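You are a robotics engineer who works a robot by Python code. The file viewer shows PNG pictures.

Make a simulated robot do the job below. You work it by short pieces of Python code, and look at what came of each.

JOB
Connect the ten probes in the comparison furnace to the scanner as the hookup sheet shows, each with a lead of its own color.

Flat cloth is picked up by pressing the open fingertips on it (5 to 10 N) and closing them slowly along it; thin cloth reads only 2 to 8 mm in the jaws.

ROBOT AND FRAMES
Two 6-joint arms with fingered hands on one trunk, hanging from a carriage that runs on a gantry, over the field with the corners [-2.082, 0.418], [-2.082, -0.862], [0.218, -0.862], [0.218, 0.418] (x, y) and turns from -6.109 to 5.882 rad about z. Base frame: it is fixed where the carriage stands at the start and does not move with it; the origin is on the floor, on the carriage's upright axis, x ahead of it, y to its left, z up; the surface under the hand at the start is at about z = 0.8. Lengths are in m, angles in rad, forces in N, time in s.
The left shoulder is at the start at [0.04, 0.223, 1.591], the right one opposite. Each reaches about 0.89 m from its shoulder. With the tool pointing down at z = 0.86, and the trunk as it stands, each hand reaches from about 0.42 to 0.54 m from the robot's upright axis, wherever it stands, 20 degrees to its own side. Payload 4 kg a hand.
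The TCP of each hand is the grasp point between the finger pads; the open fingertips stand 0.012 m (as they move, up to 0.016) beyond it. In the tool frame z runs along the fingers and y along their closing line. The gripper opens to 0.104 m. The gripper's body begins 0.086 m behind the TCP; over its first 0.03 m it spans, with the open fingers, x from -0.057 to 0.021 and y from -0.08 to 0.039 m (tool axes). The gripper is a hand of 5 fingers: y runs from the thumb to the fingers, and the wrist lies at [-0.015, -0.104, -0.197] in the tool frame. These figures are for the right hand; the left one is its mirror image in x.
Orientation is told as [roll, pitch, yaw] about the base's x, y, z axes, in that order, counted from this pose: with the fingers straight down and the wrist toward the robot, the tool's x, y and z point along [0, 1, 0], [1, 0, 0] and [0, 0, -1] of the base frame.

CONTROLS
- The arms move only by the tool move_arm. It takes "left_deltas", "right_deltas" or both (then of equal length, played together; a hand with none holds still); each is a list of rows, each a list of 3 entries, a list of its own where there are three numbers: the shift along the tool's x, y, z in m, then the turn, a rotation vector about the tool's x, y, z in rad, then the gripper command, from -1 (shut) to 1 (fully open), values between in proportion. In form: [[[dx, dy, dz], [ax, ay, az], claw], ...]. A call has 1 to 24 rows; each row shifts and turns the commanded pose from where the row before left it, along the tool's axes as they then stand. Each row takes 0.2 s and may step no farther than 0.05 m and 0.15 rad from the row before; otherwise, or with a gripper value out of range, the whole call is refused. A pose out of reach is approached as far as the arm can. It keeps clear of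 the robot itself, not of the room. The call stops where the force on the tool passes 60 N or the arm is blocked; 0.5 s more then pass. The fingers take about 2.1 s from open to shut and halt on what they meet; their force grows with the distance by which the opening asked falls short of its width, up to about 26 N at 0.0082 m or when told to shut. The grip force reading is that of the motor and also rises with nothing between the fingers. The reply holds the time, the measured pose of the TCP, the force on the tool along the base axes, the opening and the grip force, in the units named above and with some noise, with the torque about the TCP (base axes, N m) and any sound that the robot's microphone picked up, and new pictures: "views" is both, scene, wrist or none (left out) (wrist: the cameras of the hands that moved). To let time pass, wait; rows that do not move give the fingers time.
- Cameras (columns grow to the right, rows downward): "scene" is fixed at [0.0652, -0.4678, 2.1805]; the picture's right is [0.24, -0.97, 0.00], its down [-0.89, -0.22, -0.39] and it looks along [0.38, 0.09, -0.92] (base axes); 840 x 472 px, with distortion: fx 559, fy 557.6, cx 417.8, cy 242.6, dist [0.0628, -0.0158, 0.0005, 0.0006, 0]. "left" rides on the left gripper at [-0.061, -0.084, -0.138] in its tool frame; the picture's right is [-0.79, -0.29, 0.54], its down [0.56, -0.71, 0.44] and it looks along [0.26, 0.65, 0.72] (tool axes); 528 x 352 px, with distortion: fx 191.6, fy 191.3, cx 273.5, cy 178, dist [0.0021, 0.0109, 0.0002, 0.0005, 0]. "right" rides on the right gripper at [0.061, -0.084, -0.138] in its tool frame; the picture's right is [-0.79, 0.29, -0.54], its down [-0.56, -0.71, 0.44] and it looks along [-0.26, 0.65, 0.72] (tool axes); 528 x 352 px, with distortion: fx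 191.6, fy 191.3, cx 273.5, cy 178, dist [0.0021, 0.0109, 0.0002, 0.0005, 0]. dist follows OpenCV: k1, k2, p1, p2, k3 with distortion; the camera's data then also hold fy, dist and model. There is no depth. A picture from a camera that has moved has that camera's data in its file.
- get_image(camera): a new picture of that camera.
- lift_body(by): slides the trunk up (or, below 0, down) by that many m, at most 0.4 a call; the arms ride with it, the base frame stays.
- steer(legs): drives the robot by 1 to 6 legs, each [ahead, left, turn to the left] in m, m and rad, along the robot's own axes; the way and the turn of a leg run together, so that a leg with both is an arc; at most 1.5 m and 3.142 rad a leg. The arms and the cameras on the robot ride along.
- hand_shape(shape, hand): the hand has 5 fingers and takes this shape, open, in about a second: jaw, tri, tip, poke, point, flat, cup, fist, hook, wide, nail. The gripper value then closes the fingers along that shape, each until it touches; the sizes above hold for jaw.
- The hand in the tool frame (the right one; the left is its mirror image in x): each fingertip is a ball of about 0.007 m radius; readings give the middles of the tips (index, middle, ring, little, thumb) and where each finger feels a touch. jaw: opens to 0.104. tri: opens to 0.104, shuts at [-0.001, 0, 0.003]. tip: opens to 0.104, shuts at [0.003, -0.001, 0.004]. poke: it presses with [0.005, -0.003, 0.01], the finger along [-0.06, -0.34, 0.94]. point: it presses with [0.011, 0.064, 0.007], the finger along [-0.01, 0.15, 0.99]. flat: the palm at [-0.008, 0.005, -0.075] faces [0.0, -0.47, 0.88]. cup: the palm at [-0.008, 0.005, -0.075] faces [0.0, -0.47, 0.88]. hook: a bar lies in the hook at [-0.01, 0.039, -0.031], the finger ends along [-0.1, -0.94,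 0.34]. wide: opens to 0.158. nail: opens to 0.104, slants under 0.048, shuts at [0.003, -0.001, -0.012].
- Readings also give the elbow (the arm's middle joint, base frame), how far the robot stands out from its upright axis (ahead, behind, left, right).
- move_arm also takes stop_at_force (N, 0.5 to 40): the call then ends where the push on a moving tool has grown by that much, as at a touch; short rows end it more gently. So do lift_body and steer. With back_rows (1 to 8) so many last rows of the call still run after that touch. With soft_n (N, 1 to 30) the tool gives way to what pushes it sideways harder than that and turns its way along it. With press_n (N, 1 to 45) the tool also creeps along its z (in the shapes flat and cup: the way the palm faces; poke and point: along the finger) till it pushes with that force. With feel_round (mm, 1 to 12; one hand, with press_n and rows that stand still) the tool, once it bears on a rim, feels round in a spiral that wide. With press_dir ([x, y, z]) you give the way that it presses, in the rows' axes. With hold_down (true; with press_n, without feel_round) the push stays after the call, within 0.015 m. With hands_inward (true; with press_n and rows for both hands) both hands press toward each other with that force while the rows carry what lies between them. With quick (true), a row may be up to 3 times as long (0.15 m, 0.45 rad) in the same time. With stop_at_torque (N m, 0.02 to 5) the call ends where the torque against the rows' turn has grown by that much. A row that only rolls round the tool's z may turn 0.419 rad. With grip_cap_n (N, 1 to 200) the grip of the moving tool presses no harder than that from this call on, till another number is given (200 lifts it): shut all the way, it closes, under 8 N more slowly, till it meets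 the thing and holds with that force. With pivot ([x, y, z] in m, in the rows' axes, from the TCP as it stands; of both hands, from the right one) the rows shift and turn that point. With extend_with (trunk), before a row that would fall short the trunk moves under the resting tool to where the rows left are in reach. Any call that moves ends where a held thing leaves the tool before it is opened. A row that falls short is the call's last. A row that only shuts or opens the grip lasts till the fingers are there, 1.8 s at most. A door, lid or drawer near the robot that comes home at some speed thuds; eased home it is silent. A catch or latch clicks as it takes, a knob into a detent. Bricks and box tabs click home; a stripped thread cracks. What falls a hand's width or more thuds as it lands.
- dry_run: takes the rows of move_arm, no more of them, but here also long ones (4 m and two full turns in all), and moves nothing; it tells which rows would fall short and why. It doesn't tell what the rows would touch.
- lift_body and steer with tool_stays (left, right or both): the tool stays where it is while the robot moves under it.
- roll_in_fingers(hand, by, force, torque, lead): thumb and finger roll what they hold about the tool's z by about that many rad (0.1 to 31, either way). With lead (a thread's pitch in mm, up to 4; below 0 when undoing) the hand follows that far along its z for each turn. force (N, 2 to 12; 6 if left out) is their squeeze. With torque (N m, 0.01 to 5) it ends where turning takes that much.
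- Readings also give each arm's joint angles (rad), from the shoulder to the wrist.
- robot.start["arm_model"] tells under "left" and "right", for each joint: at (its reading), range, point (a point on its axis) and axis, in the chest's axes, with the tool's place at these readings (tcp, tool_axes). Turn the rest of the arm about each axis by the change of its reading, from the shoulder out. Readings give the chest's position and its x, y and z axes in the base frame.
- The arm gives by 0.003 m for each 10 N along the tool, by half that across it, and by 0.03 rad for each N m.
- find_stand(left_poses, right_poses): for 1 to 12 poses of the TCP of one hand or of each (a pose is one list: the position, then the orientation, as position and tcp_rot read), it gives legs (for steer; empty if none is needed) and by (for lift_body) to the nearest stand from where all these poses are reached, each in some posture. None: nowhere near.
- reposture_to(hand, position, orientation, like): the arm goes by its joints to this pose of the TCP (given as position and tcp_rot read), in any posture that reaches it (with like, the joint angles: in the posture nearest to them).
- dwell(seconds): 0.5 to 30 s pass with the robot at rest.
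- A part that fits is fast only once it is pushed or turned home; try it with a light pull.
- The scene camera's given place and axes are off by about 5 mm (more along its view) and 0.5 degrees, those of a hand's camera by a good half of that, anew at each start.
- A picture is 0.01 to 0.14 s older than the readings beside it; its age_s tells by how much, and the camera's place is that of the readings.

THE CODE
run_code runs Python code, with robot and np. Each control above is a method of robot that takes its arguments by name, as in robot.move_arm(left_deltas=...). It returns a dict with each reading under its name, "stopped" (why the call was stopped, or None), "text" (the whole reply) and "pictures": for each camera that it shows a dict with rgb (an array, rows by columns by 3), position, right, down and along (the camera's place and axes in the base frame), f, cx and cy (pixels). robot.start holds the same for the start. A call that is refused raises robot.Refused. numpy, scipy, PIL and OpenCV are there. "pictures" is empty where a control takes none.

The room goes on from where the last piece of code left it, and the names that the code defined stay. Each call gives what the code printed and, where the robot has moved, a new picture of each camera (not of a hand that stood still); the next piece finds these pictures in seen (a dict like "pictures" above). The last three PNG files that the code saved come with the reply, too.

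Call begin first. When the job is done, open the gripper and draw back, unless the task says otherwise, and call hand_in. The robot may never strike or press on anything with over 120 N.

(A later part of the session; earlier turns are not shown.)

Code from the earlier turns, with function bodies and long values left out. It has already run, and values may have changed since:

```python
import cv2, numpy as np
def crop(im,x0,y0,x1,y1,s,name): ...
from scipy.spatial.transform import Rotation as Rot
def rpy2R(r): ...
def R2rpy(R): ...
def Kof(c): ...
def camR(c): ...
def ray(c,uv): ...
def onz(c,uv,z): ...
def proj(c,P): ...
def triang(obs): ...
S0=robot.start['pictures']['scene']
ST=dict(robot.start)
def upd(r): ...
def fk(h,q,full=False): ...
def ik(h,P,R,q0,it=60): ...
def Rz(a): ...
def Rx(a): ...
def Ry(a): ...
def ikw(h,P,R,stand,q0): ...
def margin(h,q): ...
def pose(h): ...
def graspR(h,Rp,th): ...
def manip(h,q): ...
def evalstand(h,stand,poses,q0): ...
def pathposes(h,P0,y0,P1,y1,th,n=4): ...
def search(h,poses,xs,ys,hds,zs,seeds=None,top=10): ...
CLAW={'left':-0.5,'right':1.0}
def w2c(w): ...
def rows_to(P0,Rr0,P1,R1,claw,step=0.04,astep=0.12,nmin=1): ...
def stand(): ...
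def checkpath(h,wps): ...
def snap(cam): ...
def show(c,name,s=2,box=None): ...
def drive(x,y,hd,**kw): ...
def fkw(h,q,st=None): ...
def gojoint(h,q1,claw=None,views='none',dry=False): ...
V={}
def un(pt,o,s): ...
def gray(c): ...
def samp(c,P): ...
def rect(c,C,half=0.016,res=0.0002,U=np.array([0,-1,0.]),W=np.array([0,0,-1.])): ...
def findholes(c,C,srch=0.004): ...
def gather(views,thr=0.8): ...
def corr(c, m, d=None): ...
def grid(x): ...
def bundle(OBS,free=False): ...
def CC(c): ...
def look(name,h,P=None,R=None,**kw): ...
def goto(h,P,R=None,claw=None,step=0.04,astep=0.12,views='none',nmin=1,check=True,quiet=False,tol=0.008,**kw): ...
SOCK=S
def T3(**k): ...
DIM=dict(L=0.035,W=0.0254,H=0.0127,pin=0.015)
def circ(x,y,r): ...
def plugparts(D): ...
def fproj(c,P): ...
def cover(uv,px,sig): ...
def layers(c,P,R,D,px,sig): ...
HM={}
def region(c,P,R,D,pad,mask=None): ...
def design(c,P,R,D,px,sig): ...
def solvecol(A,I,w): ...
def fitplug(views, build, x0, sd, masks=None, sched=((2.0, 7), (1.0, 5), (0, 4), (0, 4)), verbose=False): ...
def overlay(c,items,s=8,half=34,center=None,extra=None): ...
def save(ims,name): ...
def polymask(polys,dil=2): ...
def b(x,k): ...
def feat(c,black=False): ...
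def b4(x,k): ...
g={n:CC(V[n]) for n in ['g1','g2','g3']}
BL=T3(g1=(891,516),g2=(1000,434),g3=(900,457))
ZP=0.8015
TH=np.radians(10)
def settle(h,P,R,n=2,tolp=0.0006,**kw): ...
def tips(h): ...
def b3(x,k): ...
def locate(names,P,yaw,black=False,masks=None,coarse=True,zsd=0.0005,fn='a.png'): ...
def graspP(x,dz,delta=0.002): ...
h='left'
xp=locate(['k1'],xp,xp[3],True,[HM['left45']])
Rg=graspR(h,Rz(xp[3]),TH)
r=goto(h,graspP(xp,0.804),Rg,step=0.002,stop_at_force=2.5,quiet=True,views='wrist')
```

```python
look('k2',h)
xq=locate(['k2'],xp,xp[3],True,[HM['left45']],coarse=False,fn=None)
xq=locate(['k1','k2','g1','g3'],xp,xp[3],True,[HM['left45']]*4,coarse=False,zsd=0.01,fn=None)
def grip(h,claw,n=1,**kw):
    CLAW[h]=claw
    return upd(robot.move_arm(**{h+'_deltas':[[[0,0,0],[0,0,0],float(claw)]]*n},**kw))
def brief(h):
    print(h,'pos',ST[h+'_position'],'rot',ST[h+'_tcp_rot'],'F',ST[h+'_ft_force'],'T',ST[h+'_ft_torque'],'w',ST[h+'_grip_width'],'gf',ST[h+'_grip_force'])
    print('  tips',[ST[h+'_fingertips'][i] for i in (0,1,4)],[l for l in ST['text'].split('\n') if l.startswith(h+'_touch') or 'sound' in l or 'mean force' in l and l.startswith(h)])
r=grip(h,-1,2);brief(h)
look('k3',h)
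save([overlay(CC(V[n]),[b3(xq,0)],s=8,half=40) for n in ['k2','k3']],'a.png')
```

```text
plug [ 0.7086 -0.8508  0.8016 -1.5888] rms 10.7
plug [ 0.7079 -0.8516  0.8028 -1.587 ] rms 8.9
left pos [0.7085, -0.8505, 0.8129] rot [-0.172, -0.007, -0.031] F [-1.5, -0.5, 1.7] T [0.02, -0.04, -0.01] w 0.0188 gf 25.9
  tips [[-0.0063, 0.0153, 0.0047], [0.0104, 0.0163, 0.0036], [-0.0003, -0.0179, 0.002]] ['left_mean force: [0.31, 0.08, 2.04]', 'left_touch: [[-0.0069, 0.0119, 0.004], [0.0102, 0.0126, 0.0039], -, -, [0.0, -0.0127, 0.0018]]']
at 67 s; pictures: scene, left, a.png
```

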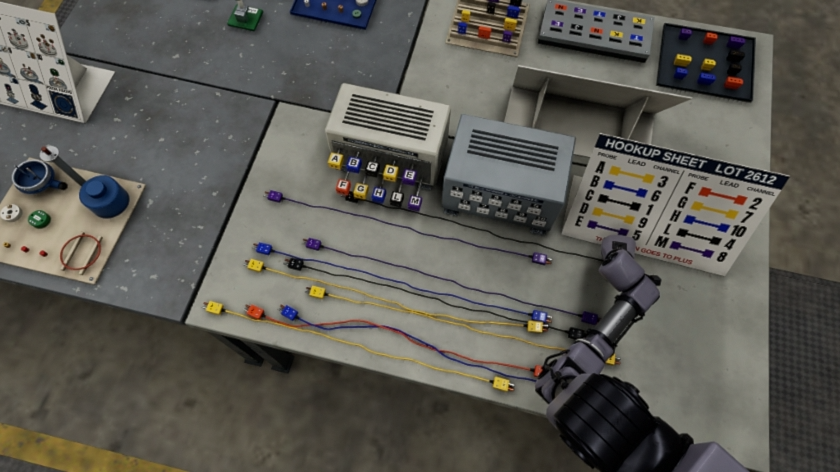

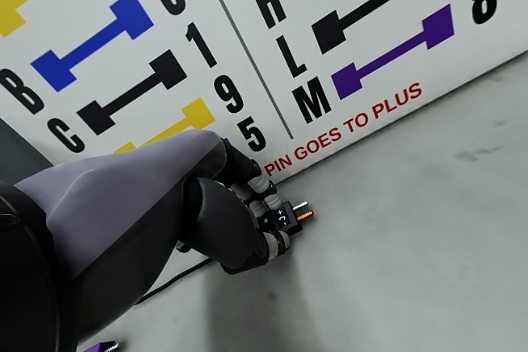

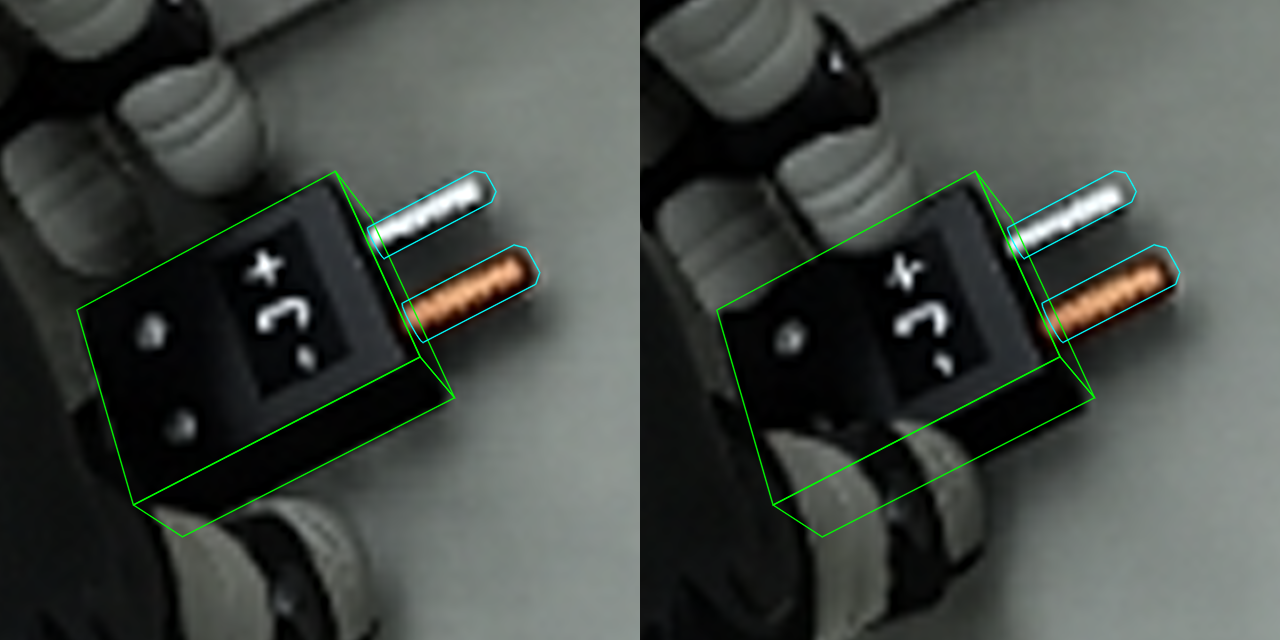

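```python
P,R=pose(h)
goto(h,P+[-0.005,0.003,0.03],R,step=0.01)
look('k4',h);brief(h)
Lc=np.array([0.73,-0.115])
def arc(phi,rad,z): 
    phi=np.radians(phi);return np.array([Lc[0]-rad*np.sin(phi),Lc[1]-rad*np.cos(phi),z])
goto(h,arc(7,0.733,0.88),graspR(h,Rz(np.radians(-95)),TH),step=0.025)
goto(h,arc(15,0.725,0.94),graspR(h,Rz(np.radians(-100)),TH),step=0.025)
print(checkpath(h,[(arc(20,0.72,0.98),graspR(h,Rz(np.radians(-110)),TH))]))
look('k5',h);brief(h)
show(V['k4'],'a.png',8,(220,160,340,290))
crop(snap('scene')['rgb'],190,130,680,420,3,'b.png')
```

```text
left pos [0.7032, -0.8447, 0.8442] rot [-0.174, -0.004, -0.032] F [0.8, -1.0, -0.2] T [0.03, 0.02, -0.01] w 0.0187 gf 26.3
  tips [[-0.0063, 0.0153, 0.0047], [0.0099, 0.0163, 0.0042], [-0.0003, -0.0179, 0.002]] ['left_mean force: [-0.03, 0.53, -0.51]', 'left_touch: [[-0.0062, 0.0121, 0.0038], [0.0105, 0.0125, 0.003], -, -, [-0.0004, -0.0126, 0.0018]]']
(array([0.074, 0.064, 0.   ]), array([-0.4608,  0.189 ,  0.    ,  2.4391,  0.0946, -1.3052,  0.418 ]))
left pos [0.5431, -0.8175, 0.9386] rot [-0.176, 0.009, -0.176] F [0.3, -0.1, -0.2] T [0.01, 0.02, -0.01] w 0.0176 gf 25.8
  tips [[-0.0063, 0.0153, 0.0047], [0.0104, 0.0145, 0.0029], [-0.0005, -0.0175, 0.0034]] ['left_mean force: [0.04, -0.22, -0.07]', 'left_touch: [[-0.0081, 0.0113, 0.0045], [0.0097, 0.0115, 0.0032], -, -, [-0.0005, -0.0137, 0.0031]]']
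at 72 s; pictures: scene, left, a.png, b.png
```

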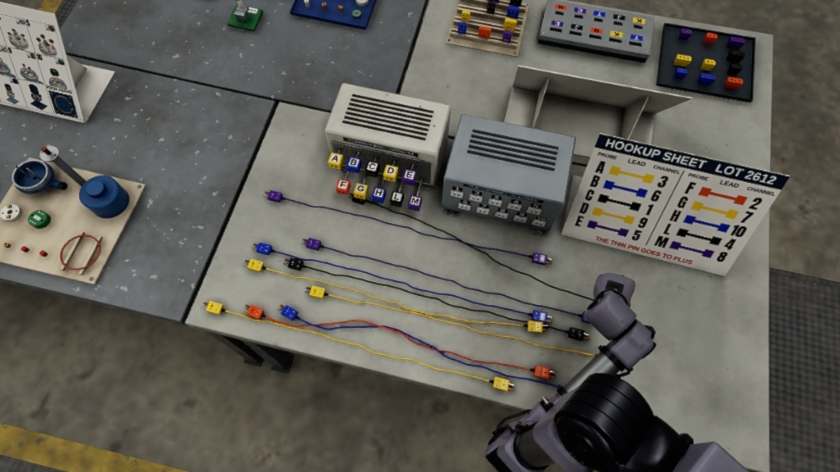

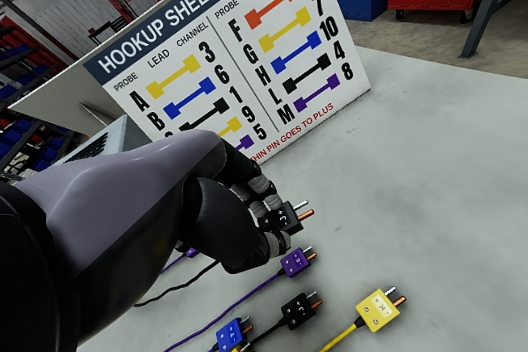

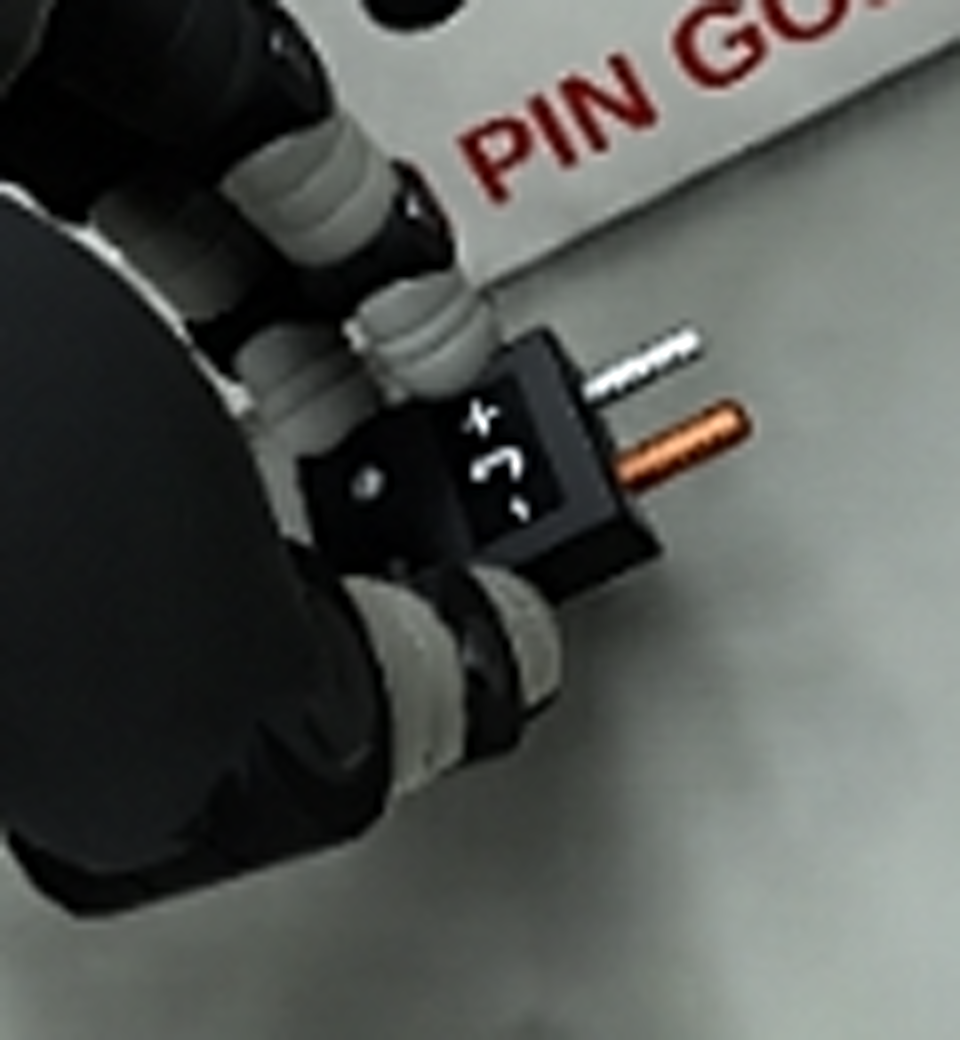

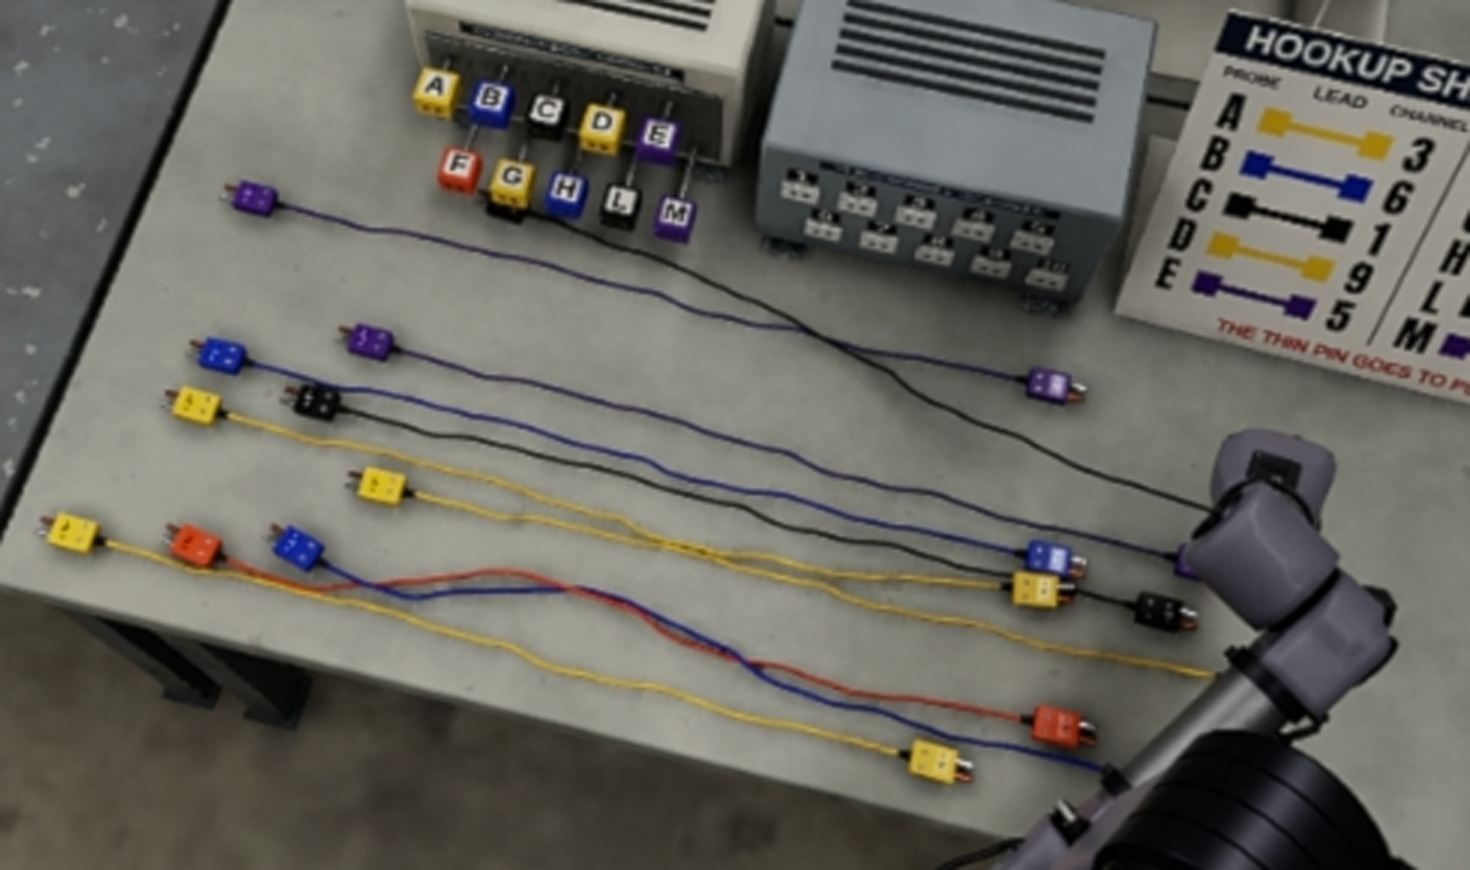

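```python
save([cv2.resize(V[n]['rgb'][185:260,245:325],None,fx=7,fy=7,interpolation=cv2.INTER_CUBIC) for n in ['k4','k5']],'a.png')
def shift(dx,dy,dth=0,**kw):
    x,y,hd=ST['robot x, y, heading'];return drive(x+dx,y+dy,hd+dth,**kw)
goto(h,[0.55,-0.81,0.95],graspR(h,Rz(np.radians(-115)),TH),step=0.025)
upd(robot.lift_body(by=0.04))
print(shift(-0.12,0.045));print(shift(-0.11,0.065));print(shift(-0.11,0.09))
brief(h)
crop(snap('scene')['rgb'],190,130,680,420,3,'b.png')
```

```text
[-0.0644, -0.8141, -0.556]
[-0.1795, -0.7461, -0.566]
[-0.2819, -0.6572, -0.554]
left pos [0.2099, -0.609, 0.9921] rot [-0.173, 0.0, -0.433] F [0.4, 0.2, -0.5] T [0.03, -0.02, 0.02] w 0.0172 gf 26.0
  tips [[-0.0063, 0.0153, 0.0047], [0.0099, 0.0161, 0.0028], [0.0007, -0.0179, 0.0035]] ['left_touch: [[-0.0072, 0.0123, 0.0038], [0.01, 0.0109, 0.0034], -, -, [0.0003, -0.0138, 0.0029]]']
at 79 s; pictures: scene, right, left, a.png, b.png
```

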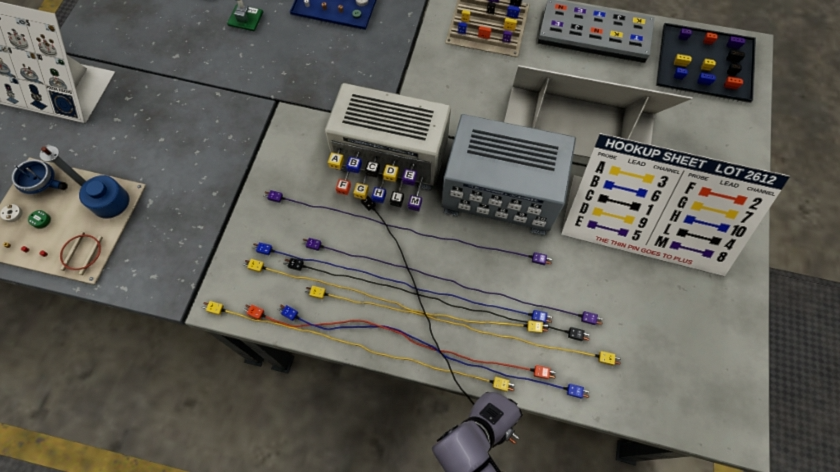

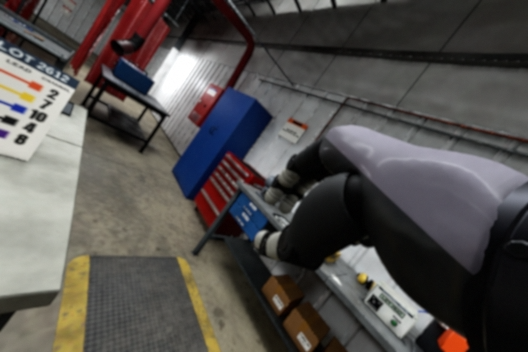

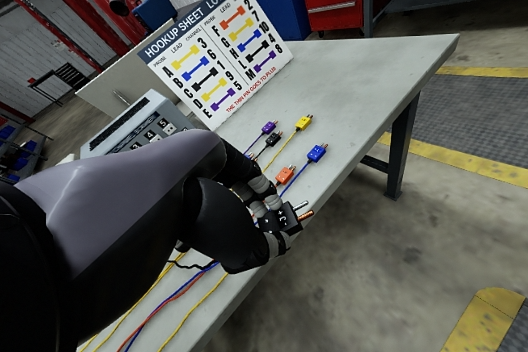

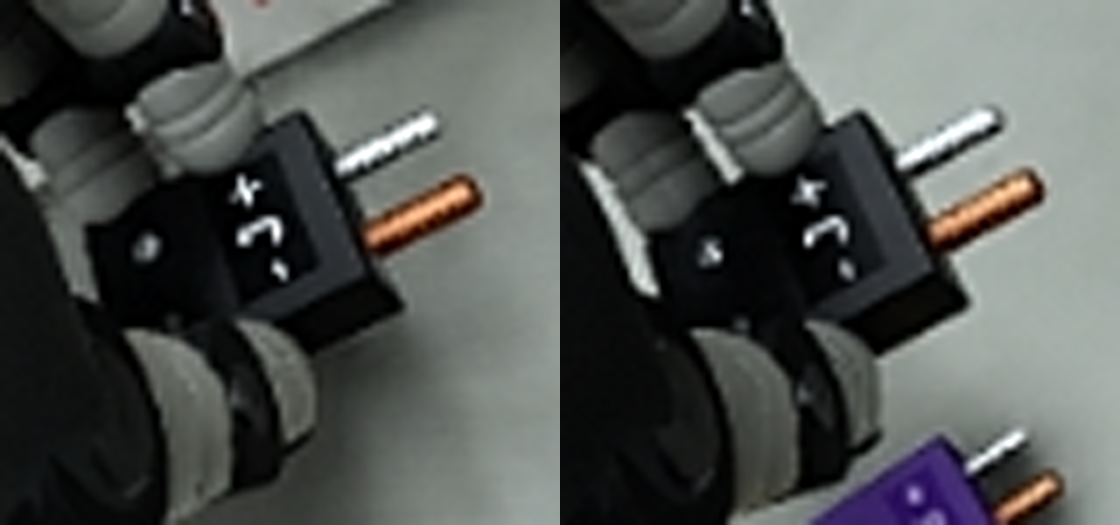

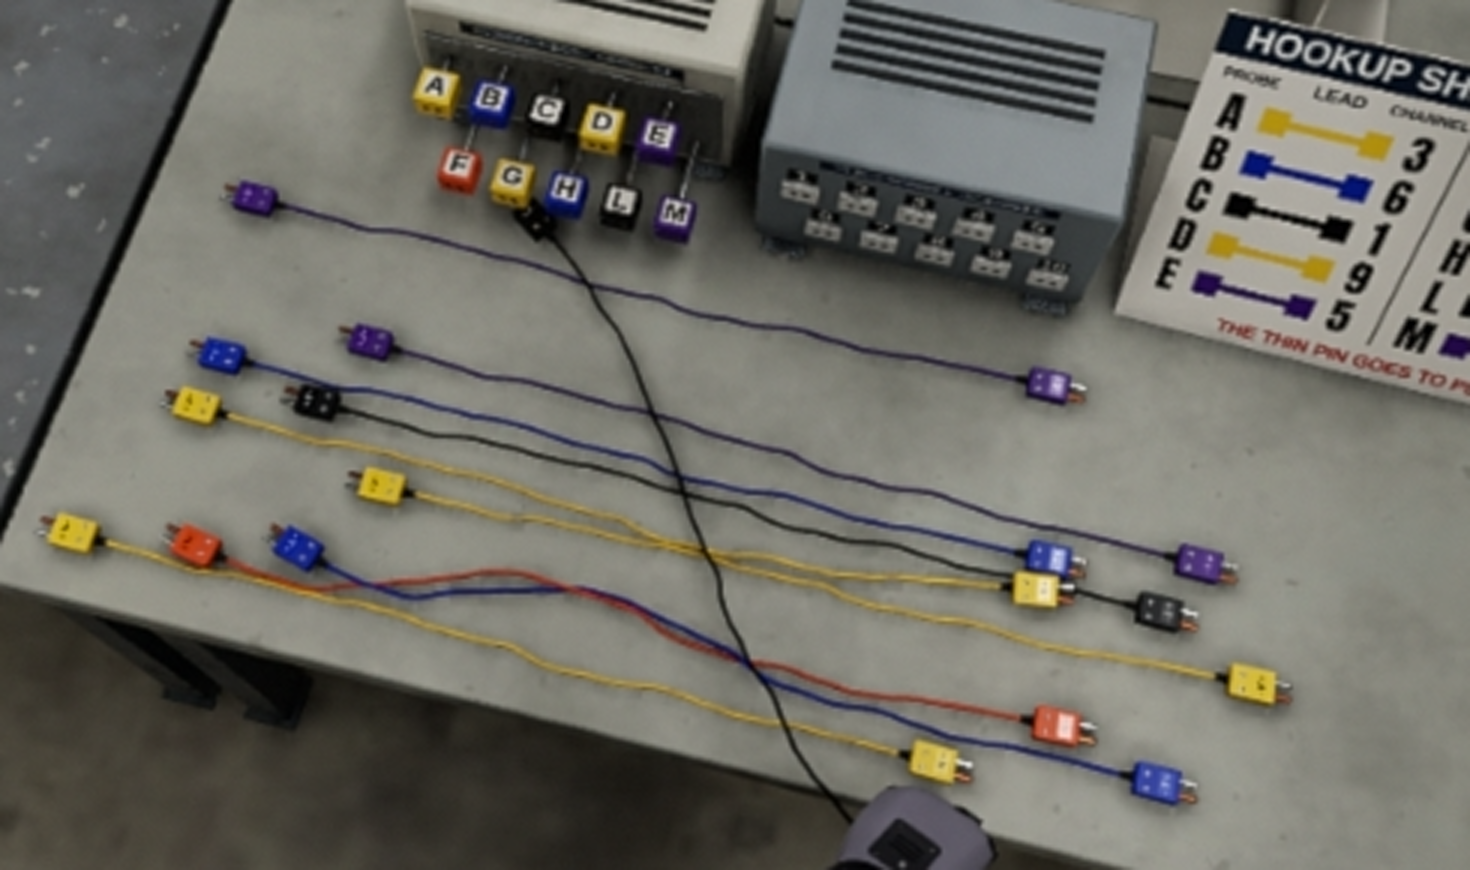

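```python
grip(h,-1,1,grip_cap_n=14);brief(h)
print(shift(-0.08,0.0));print(shift(-0.08,0.0))
brief(h)
sc=snap('scene');crop(sc['rgb'],290,150,490,290,6,'b.png')
```

```text
left pos [0.2095, -0.6089, 0.9921] rot [-0.173, 0.0, -0.433] F [-0.6, -0.4, -0.6] T [-0.01, 0.0, -0.02] w 0.0181 gf 15.5
  tips [[-0.0063, 0.0153, 0.0047], [0.0097, 0.0155, 0.0027], [-0.0002, -0.0188, 0.0026]] ['left_mean force: [-0.35, 0.23, 0.15]', 'left_touch: [[-0.0061, 0.0113, 0.0034], [0.0094, 0.0109, 0.0029], -, -, [0.0005, -0.0146, 0.0026]]']
[-0.3593, -0.654, -0.557]
[-0.4449, -0.6565, -0.558]
left pos [0.0512, -0.6087, 0.9922] rot [-0.173, 0.0, -0.433] F [0.1, 0.6, -0.5] T [-0.01, 0.01, -0.01] w 0.0199 gf 14.3
  tips [[-0.0069, 0.0164, 0.0026], [0.0097, 0.0155, 0.0027], [-0.0002, -0.0188, 0.0026]] ['left_touch: [[-0.0073, 0.0107, 0.0029], [0.0099, 0.0103, 0.003], -, -, [0.0004, -0.0144, 0.0032]]']
at 83 s; pictures: scene, right, left, b.png
```

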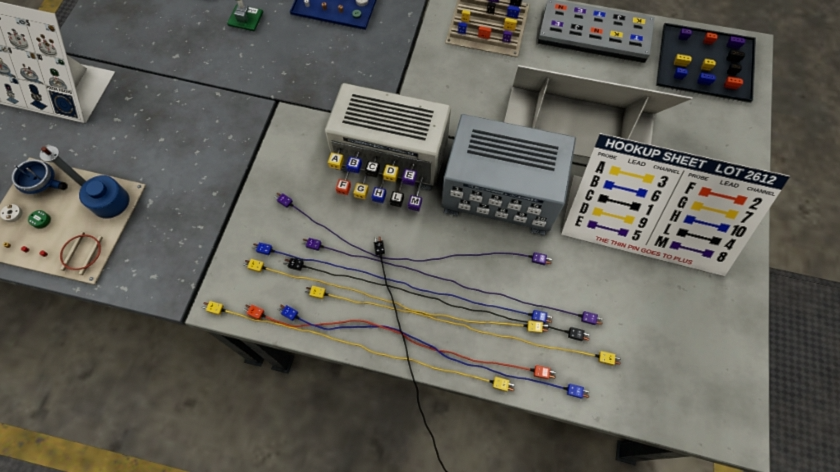

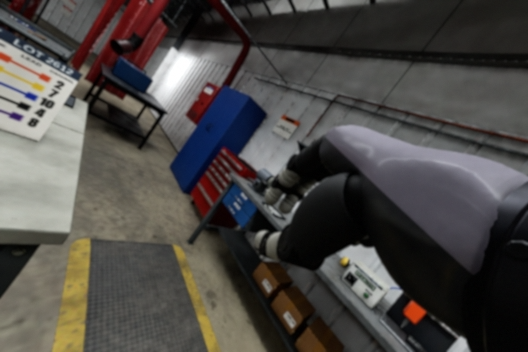

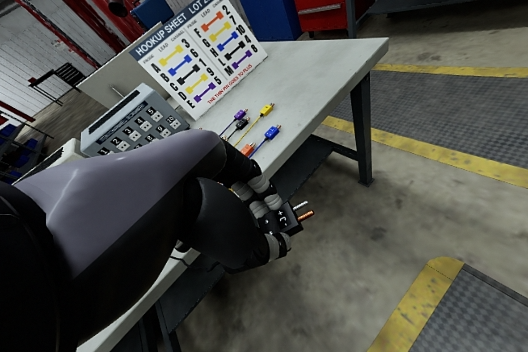

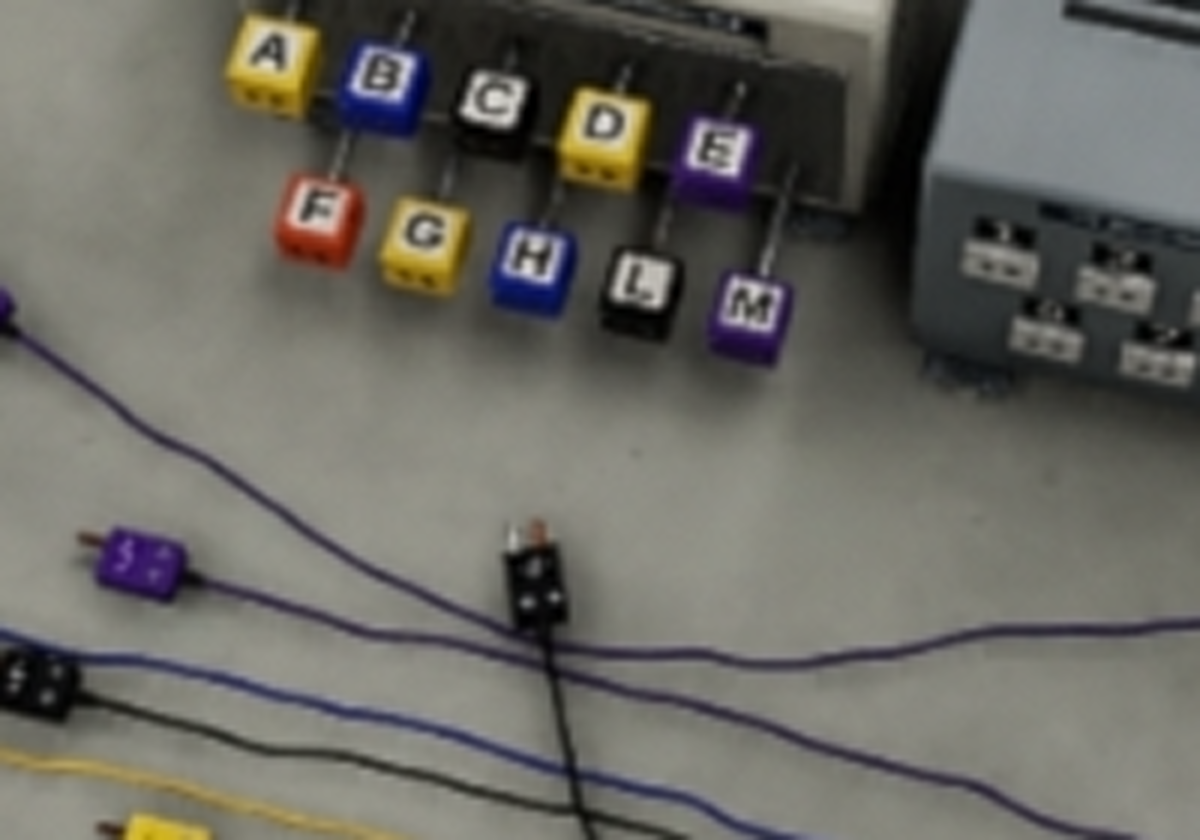

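```python
Lc=onz(sc,(379.5,247.5),0.807)[:2];print(Lc,np.linalg.norm(pose(h)[0][:2]-Lc))
rad=np.linalg.norm(pose(h)[0][:2]-Lc)-0.005
for phi in [45,35,25,15]:
    t=arc(phi,rad+(45-phi)*0.0004,0);p=pose(h)[0]
    if phi==15: break
    print(shift(t[0]-p[0],max(t[1]-p[1],-0.858-ST['robot x, y, heading'][1])),pose(h)[0],t)
print(shift(0.05-ST['robot x, y, heading'][0],-0.855-ST['robot x, y, heading'][1]),pose(h)[0])
crop(snap('scene')['rgb'],190,130,680,420,3,'b.png')
```

```text
[ 0.5962 -0.2323] 0.6623554677878121
[-0.3681, -0.7411, -0.566] [ 0.1293 -0.6975  0.9911] [ 0.1314 -0.6971  0.    ]
[-0.2787, -0.818, -0.561] [ 0.2184 -0.7738  0.9912] [ 0.2169 -0.774   0.    ]
[-0.1813, -0.858, -0.562] [ 0.3143 -0.8138  0.9915] [ 0.315  -0.8353  0.    ]
[0.0542, -0.8577, -0.555] [ 0.5459 -0.8122  0.9907]
at 90 s; pictures: scene, right, left, b.png
```

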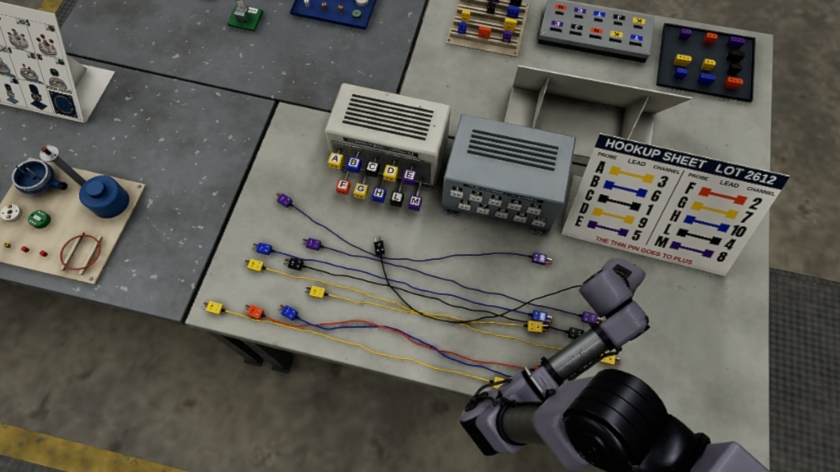

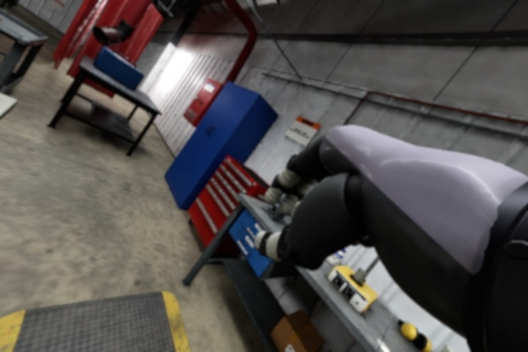

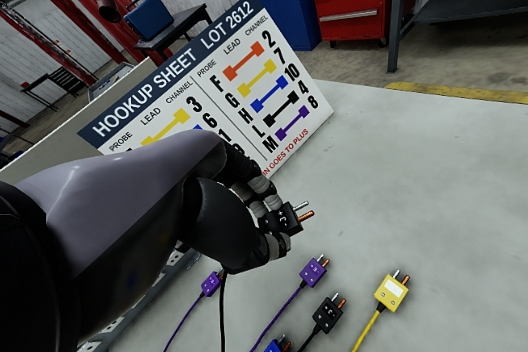

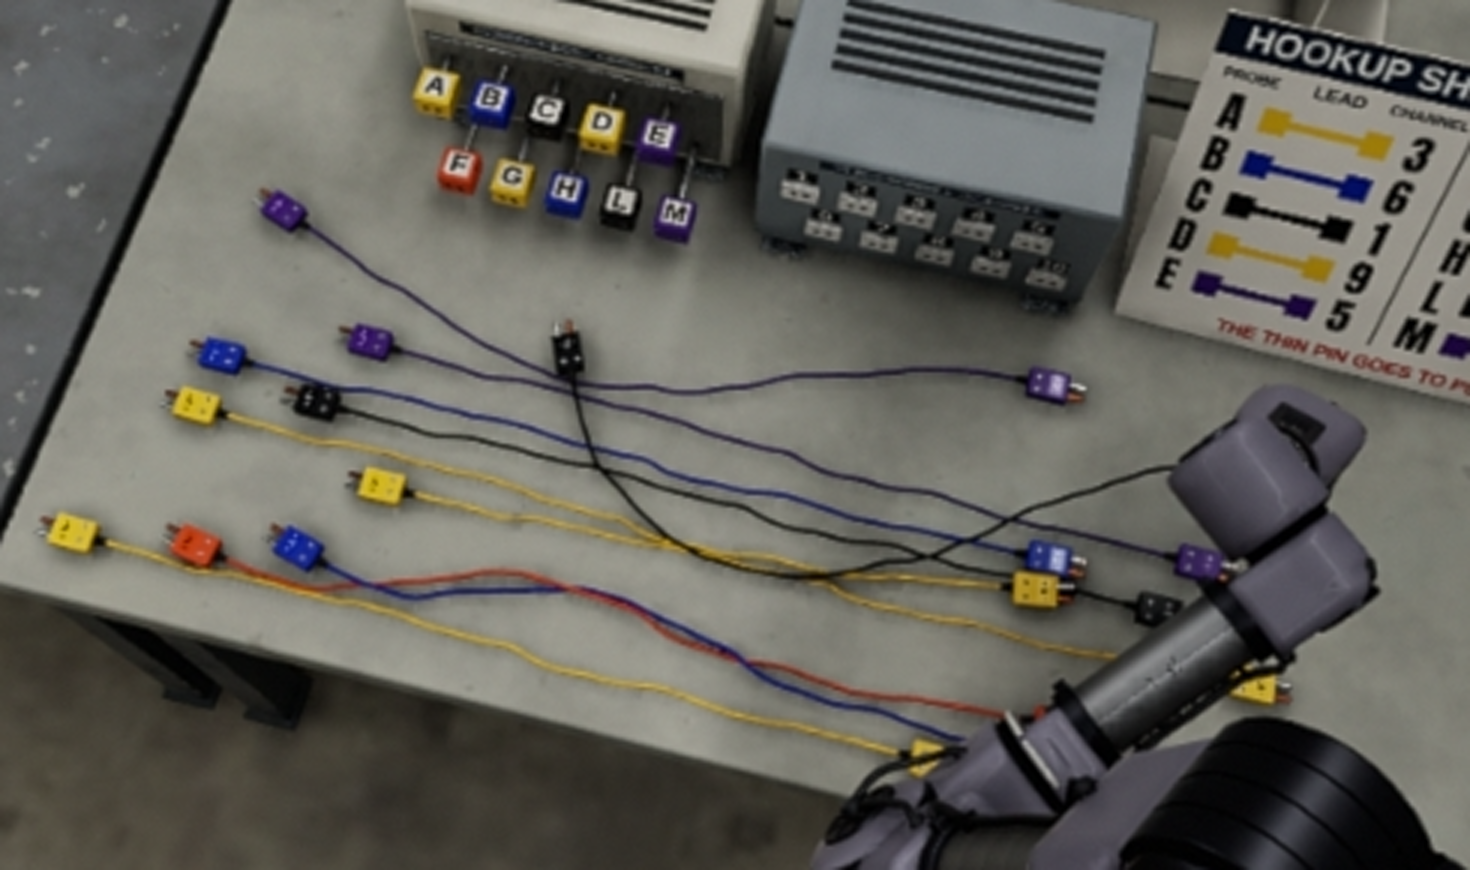

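```python
Rg=graspR(h,Rz(np.radians(-88)),TH)
goto(h,[0.65,-0.895,0.97],Rg,step=0.025)
upd(robot.lift_body(by=-0.04))
goto(h,[0.645,-0.925,0.89],Rg,step=0.02)
goto(h,[0.635,-0.935,0.825],Rg,step=0.02)
r=goto(h,[0.635,-0.935,0.808],Rg,step=0.002,stop_at_force=2,quiet=True);brief(h)
grip(h,w2c(0.038),2)
goto(h,[0.635,-0.93,0.88],Rg,step=0.02)
crop(snap('scene')['rgb'],190,130,680,420,3,'b.png')
```

```text
left pos [0.6368, -0.935, 0.8138] rot [-0.17, 0.0, 0.037] F [0.0, -0.2, 1.8] T [0.02, 0.02, -0.01] w 0.0188 gf 13.8
  tips [[-0.0066, 0.0161, 0.0034], [0.0099, 0.0153, 0.0044], [-0.0004, -0.0189, 0.004]] ['left_touch: [[-0.0073, 0.0112, 0.0038], [0.0099, 0.0114, 0.0031], -, -, [0.0003, -0.0142, 0.0032]]']
at 100 s; pictures: scene, right, left, b.png
```

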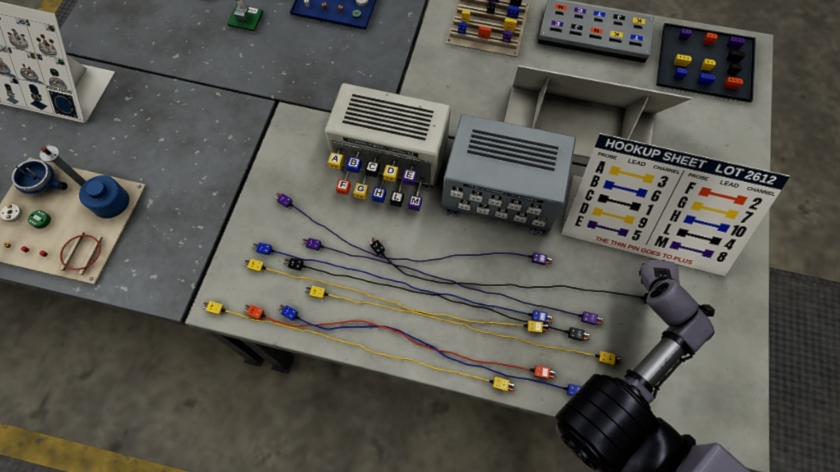

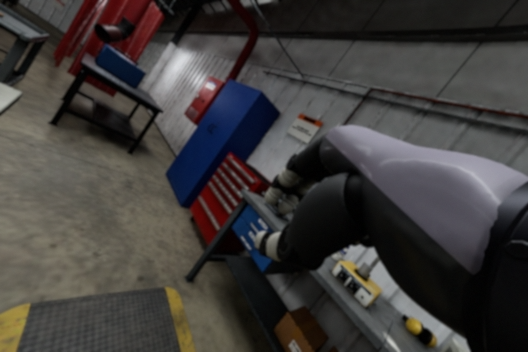

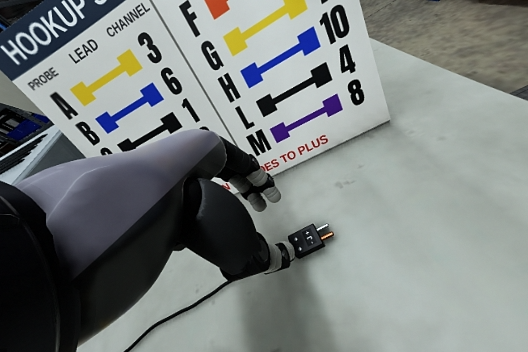

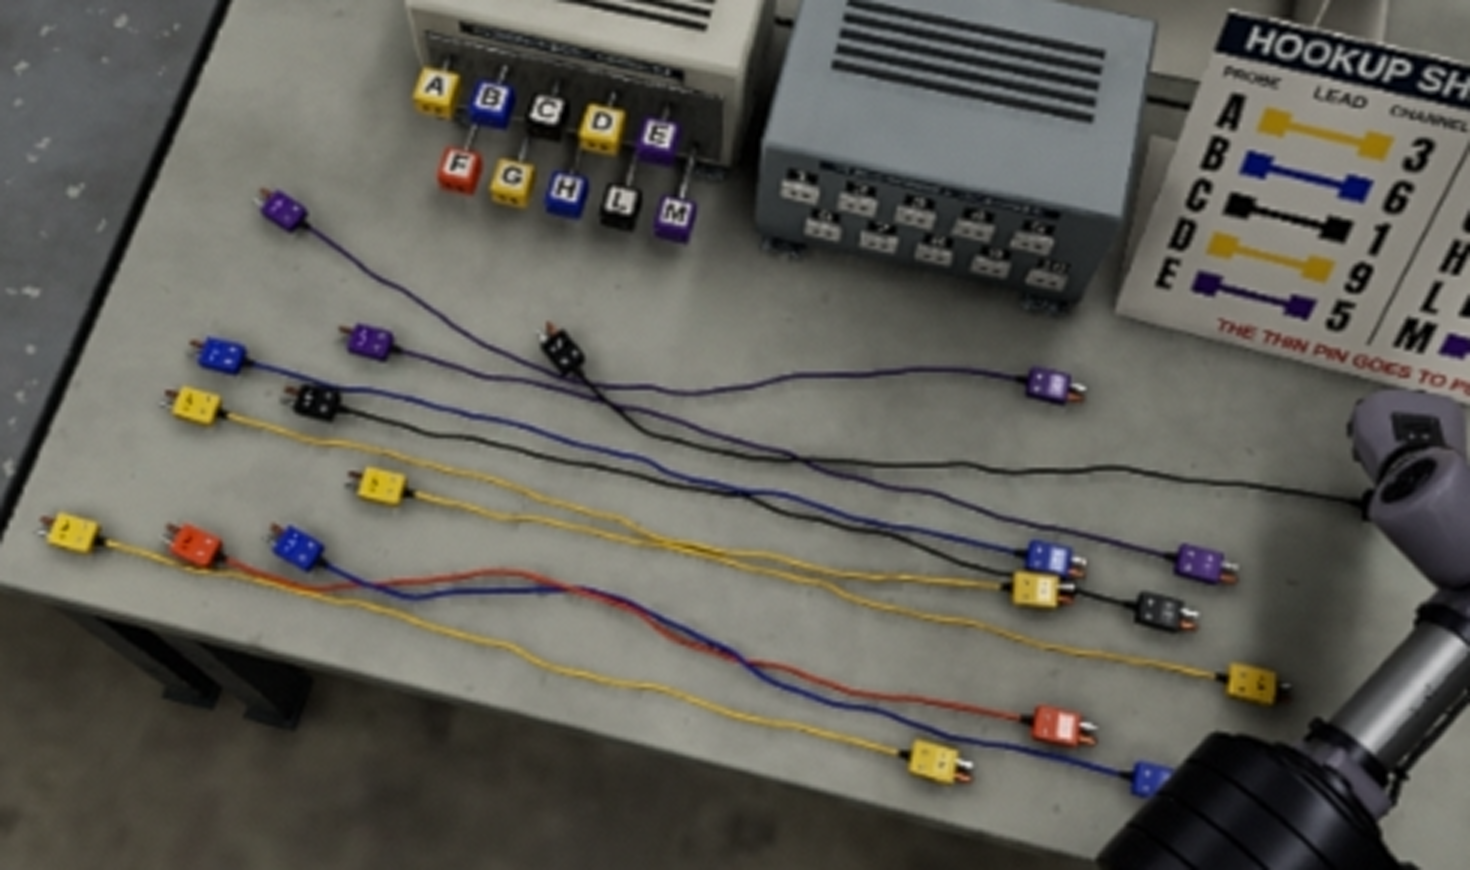

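```python
def sockviews(h): pass
RI=graspR(h,np.eye(3),TH)
for n in ['6','10','1','5']:
    print(n,checkpath(h,[(np.array([0.62,-0.7,0.9]),graspR(h,Rz(-1.2),TH)),(SOCK[n]+[-0.08,0,0.03],RI),(SOCK[n]+[-0.018,0,0.006],RI)]))
goto(h,[0.62,-0.70,0.90],graspR(h,Rz(-1.3),TH))
look('c1',h,[0.64,-0.56,0.87],graspR(h,Rz(-0.8),TH))
look('c2',h,[0.64,-0.52,0.86],graspR(h,Rz(0),TH))
look('c3',h,[0.67,-0.46,0.87],graspR(h,Rz(0),np.radians(30)))
look('c4',h,[0.69,-0.52,0.85],graspR(h,Rz(0),TH))
for n,f in zip(['c2','c3','c4'],'abc'): show(V[n],f+'.png',2)
```

```text
6 (array([0.339, 0.07 , 0.   ]), array([ 0.1915,  0.6549,  0.    ,  0.8754, -0.0166, -1.2312,  2.0121]))
10 (array([0.325, 0.092, 0.   ]), array([ 0.354 ,  0.3247,  0.    ,  0.964 , -0.3482, -1.4834,  2.1082]))
1 (array([0.339, 0.056, 0.   ]), array([ 0.0619,  0.8046,  0.    ,  1.1149,  0.1558, -1.3735,  2.0134]))
5 (array([0.168, 0.108, 0.   ]), array([ 0.2872,  0.4202,  0.    ,  1.2148, -0.2519, -1.6568,  2.031 ]))
at 110 s; pictures: scene, left, a.png, b.png, c.png
```

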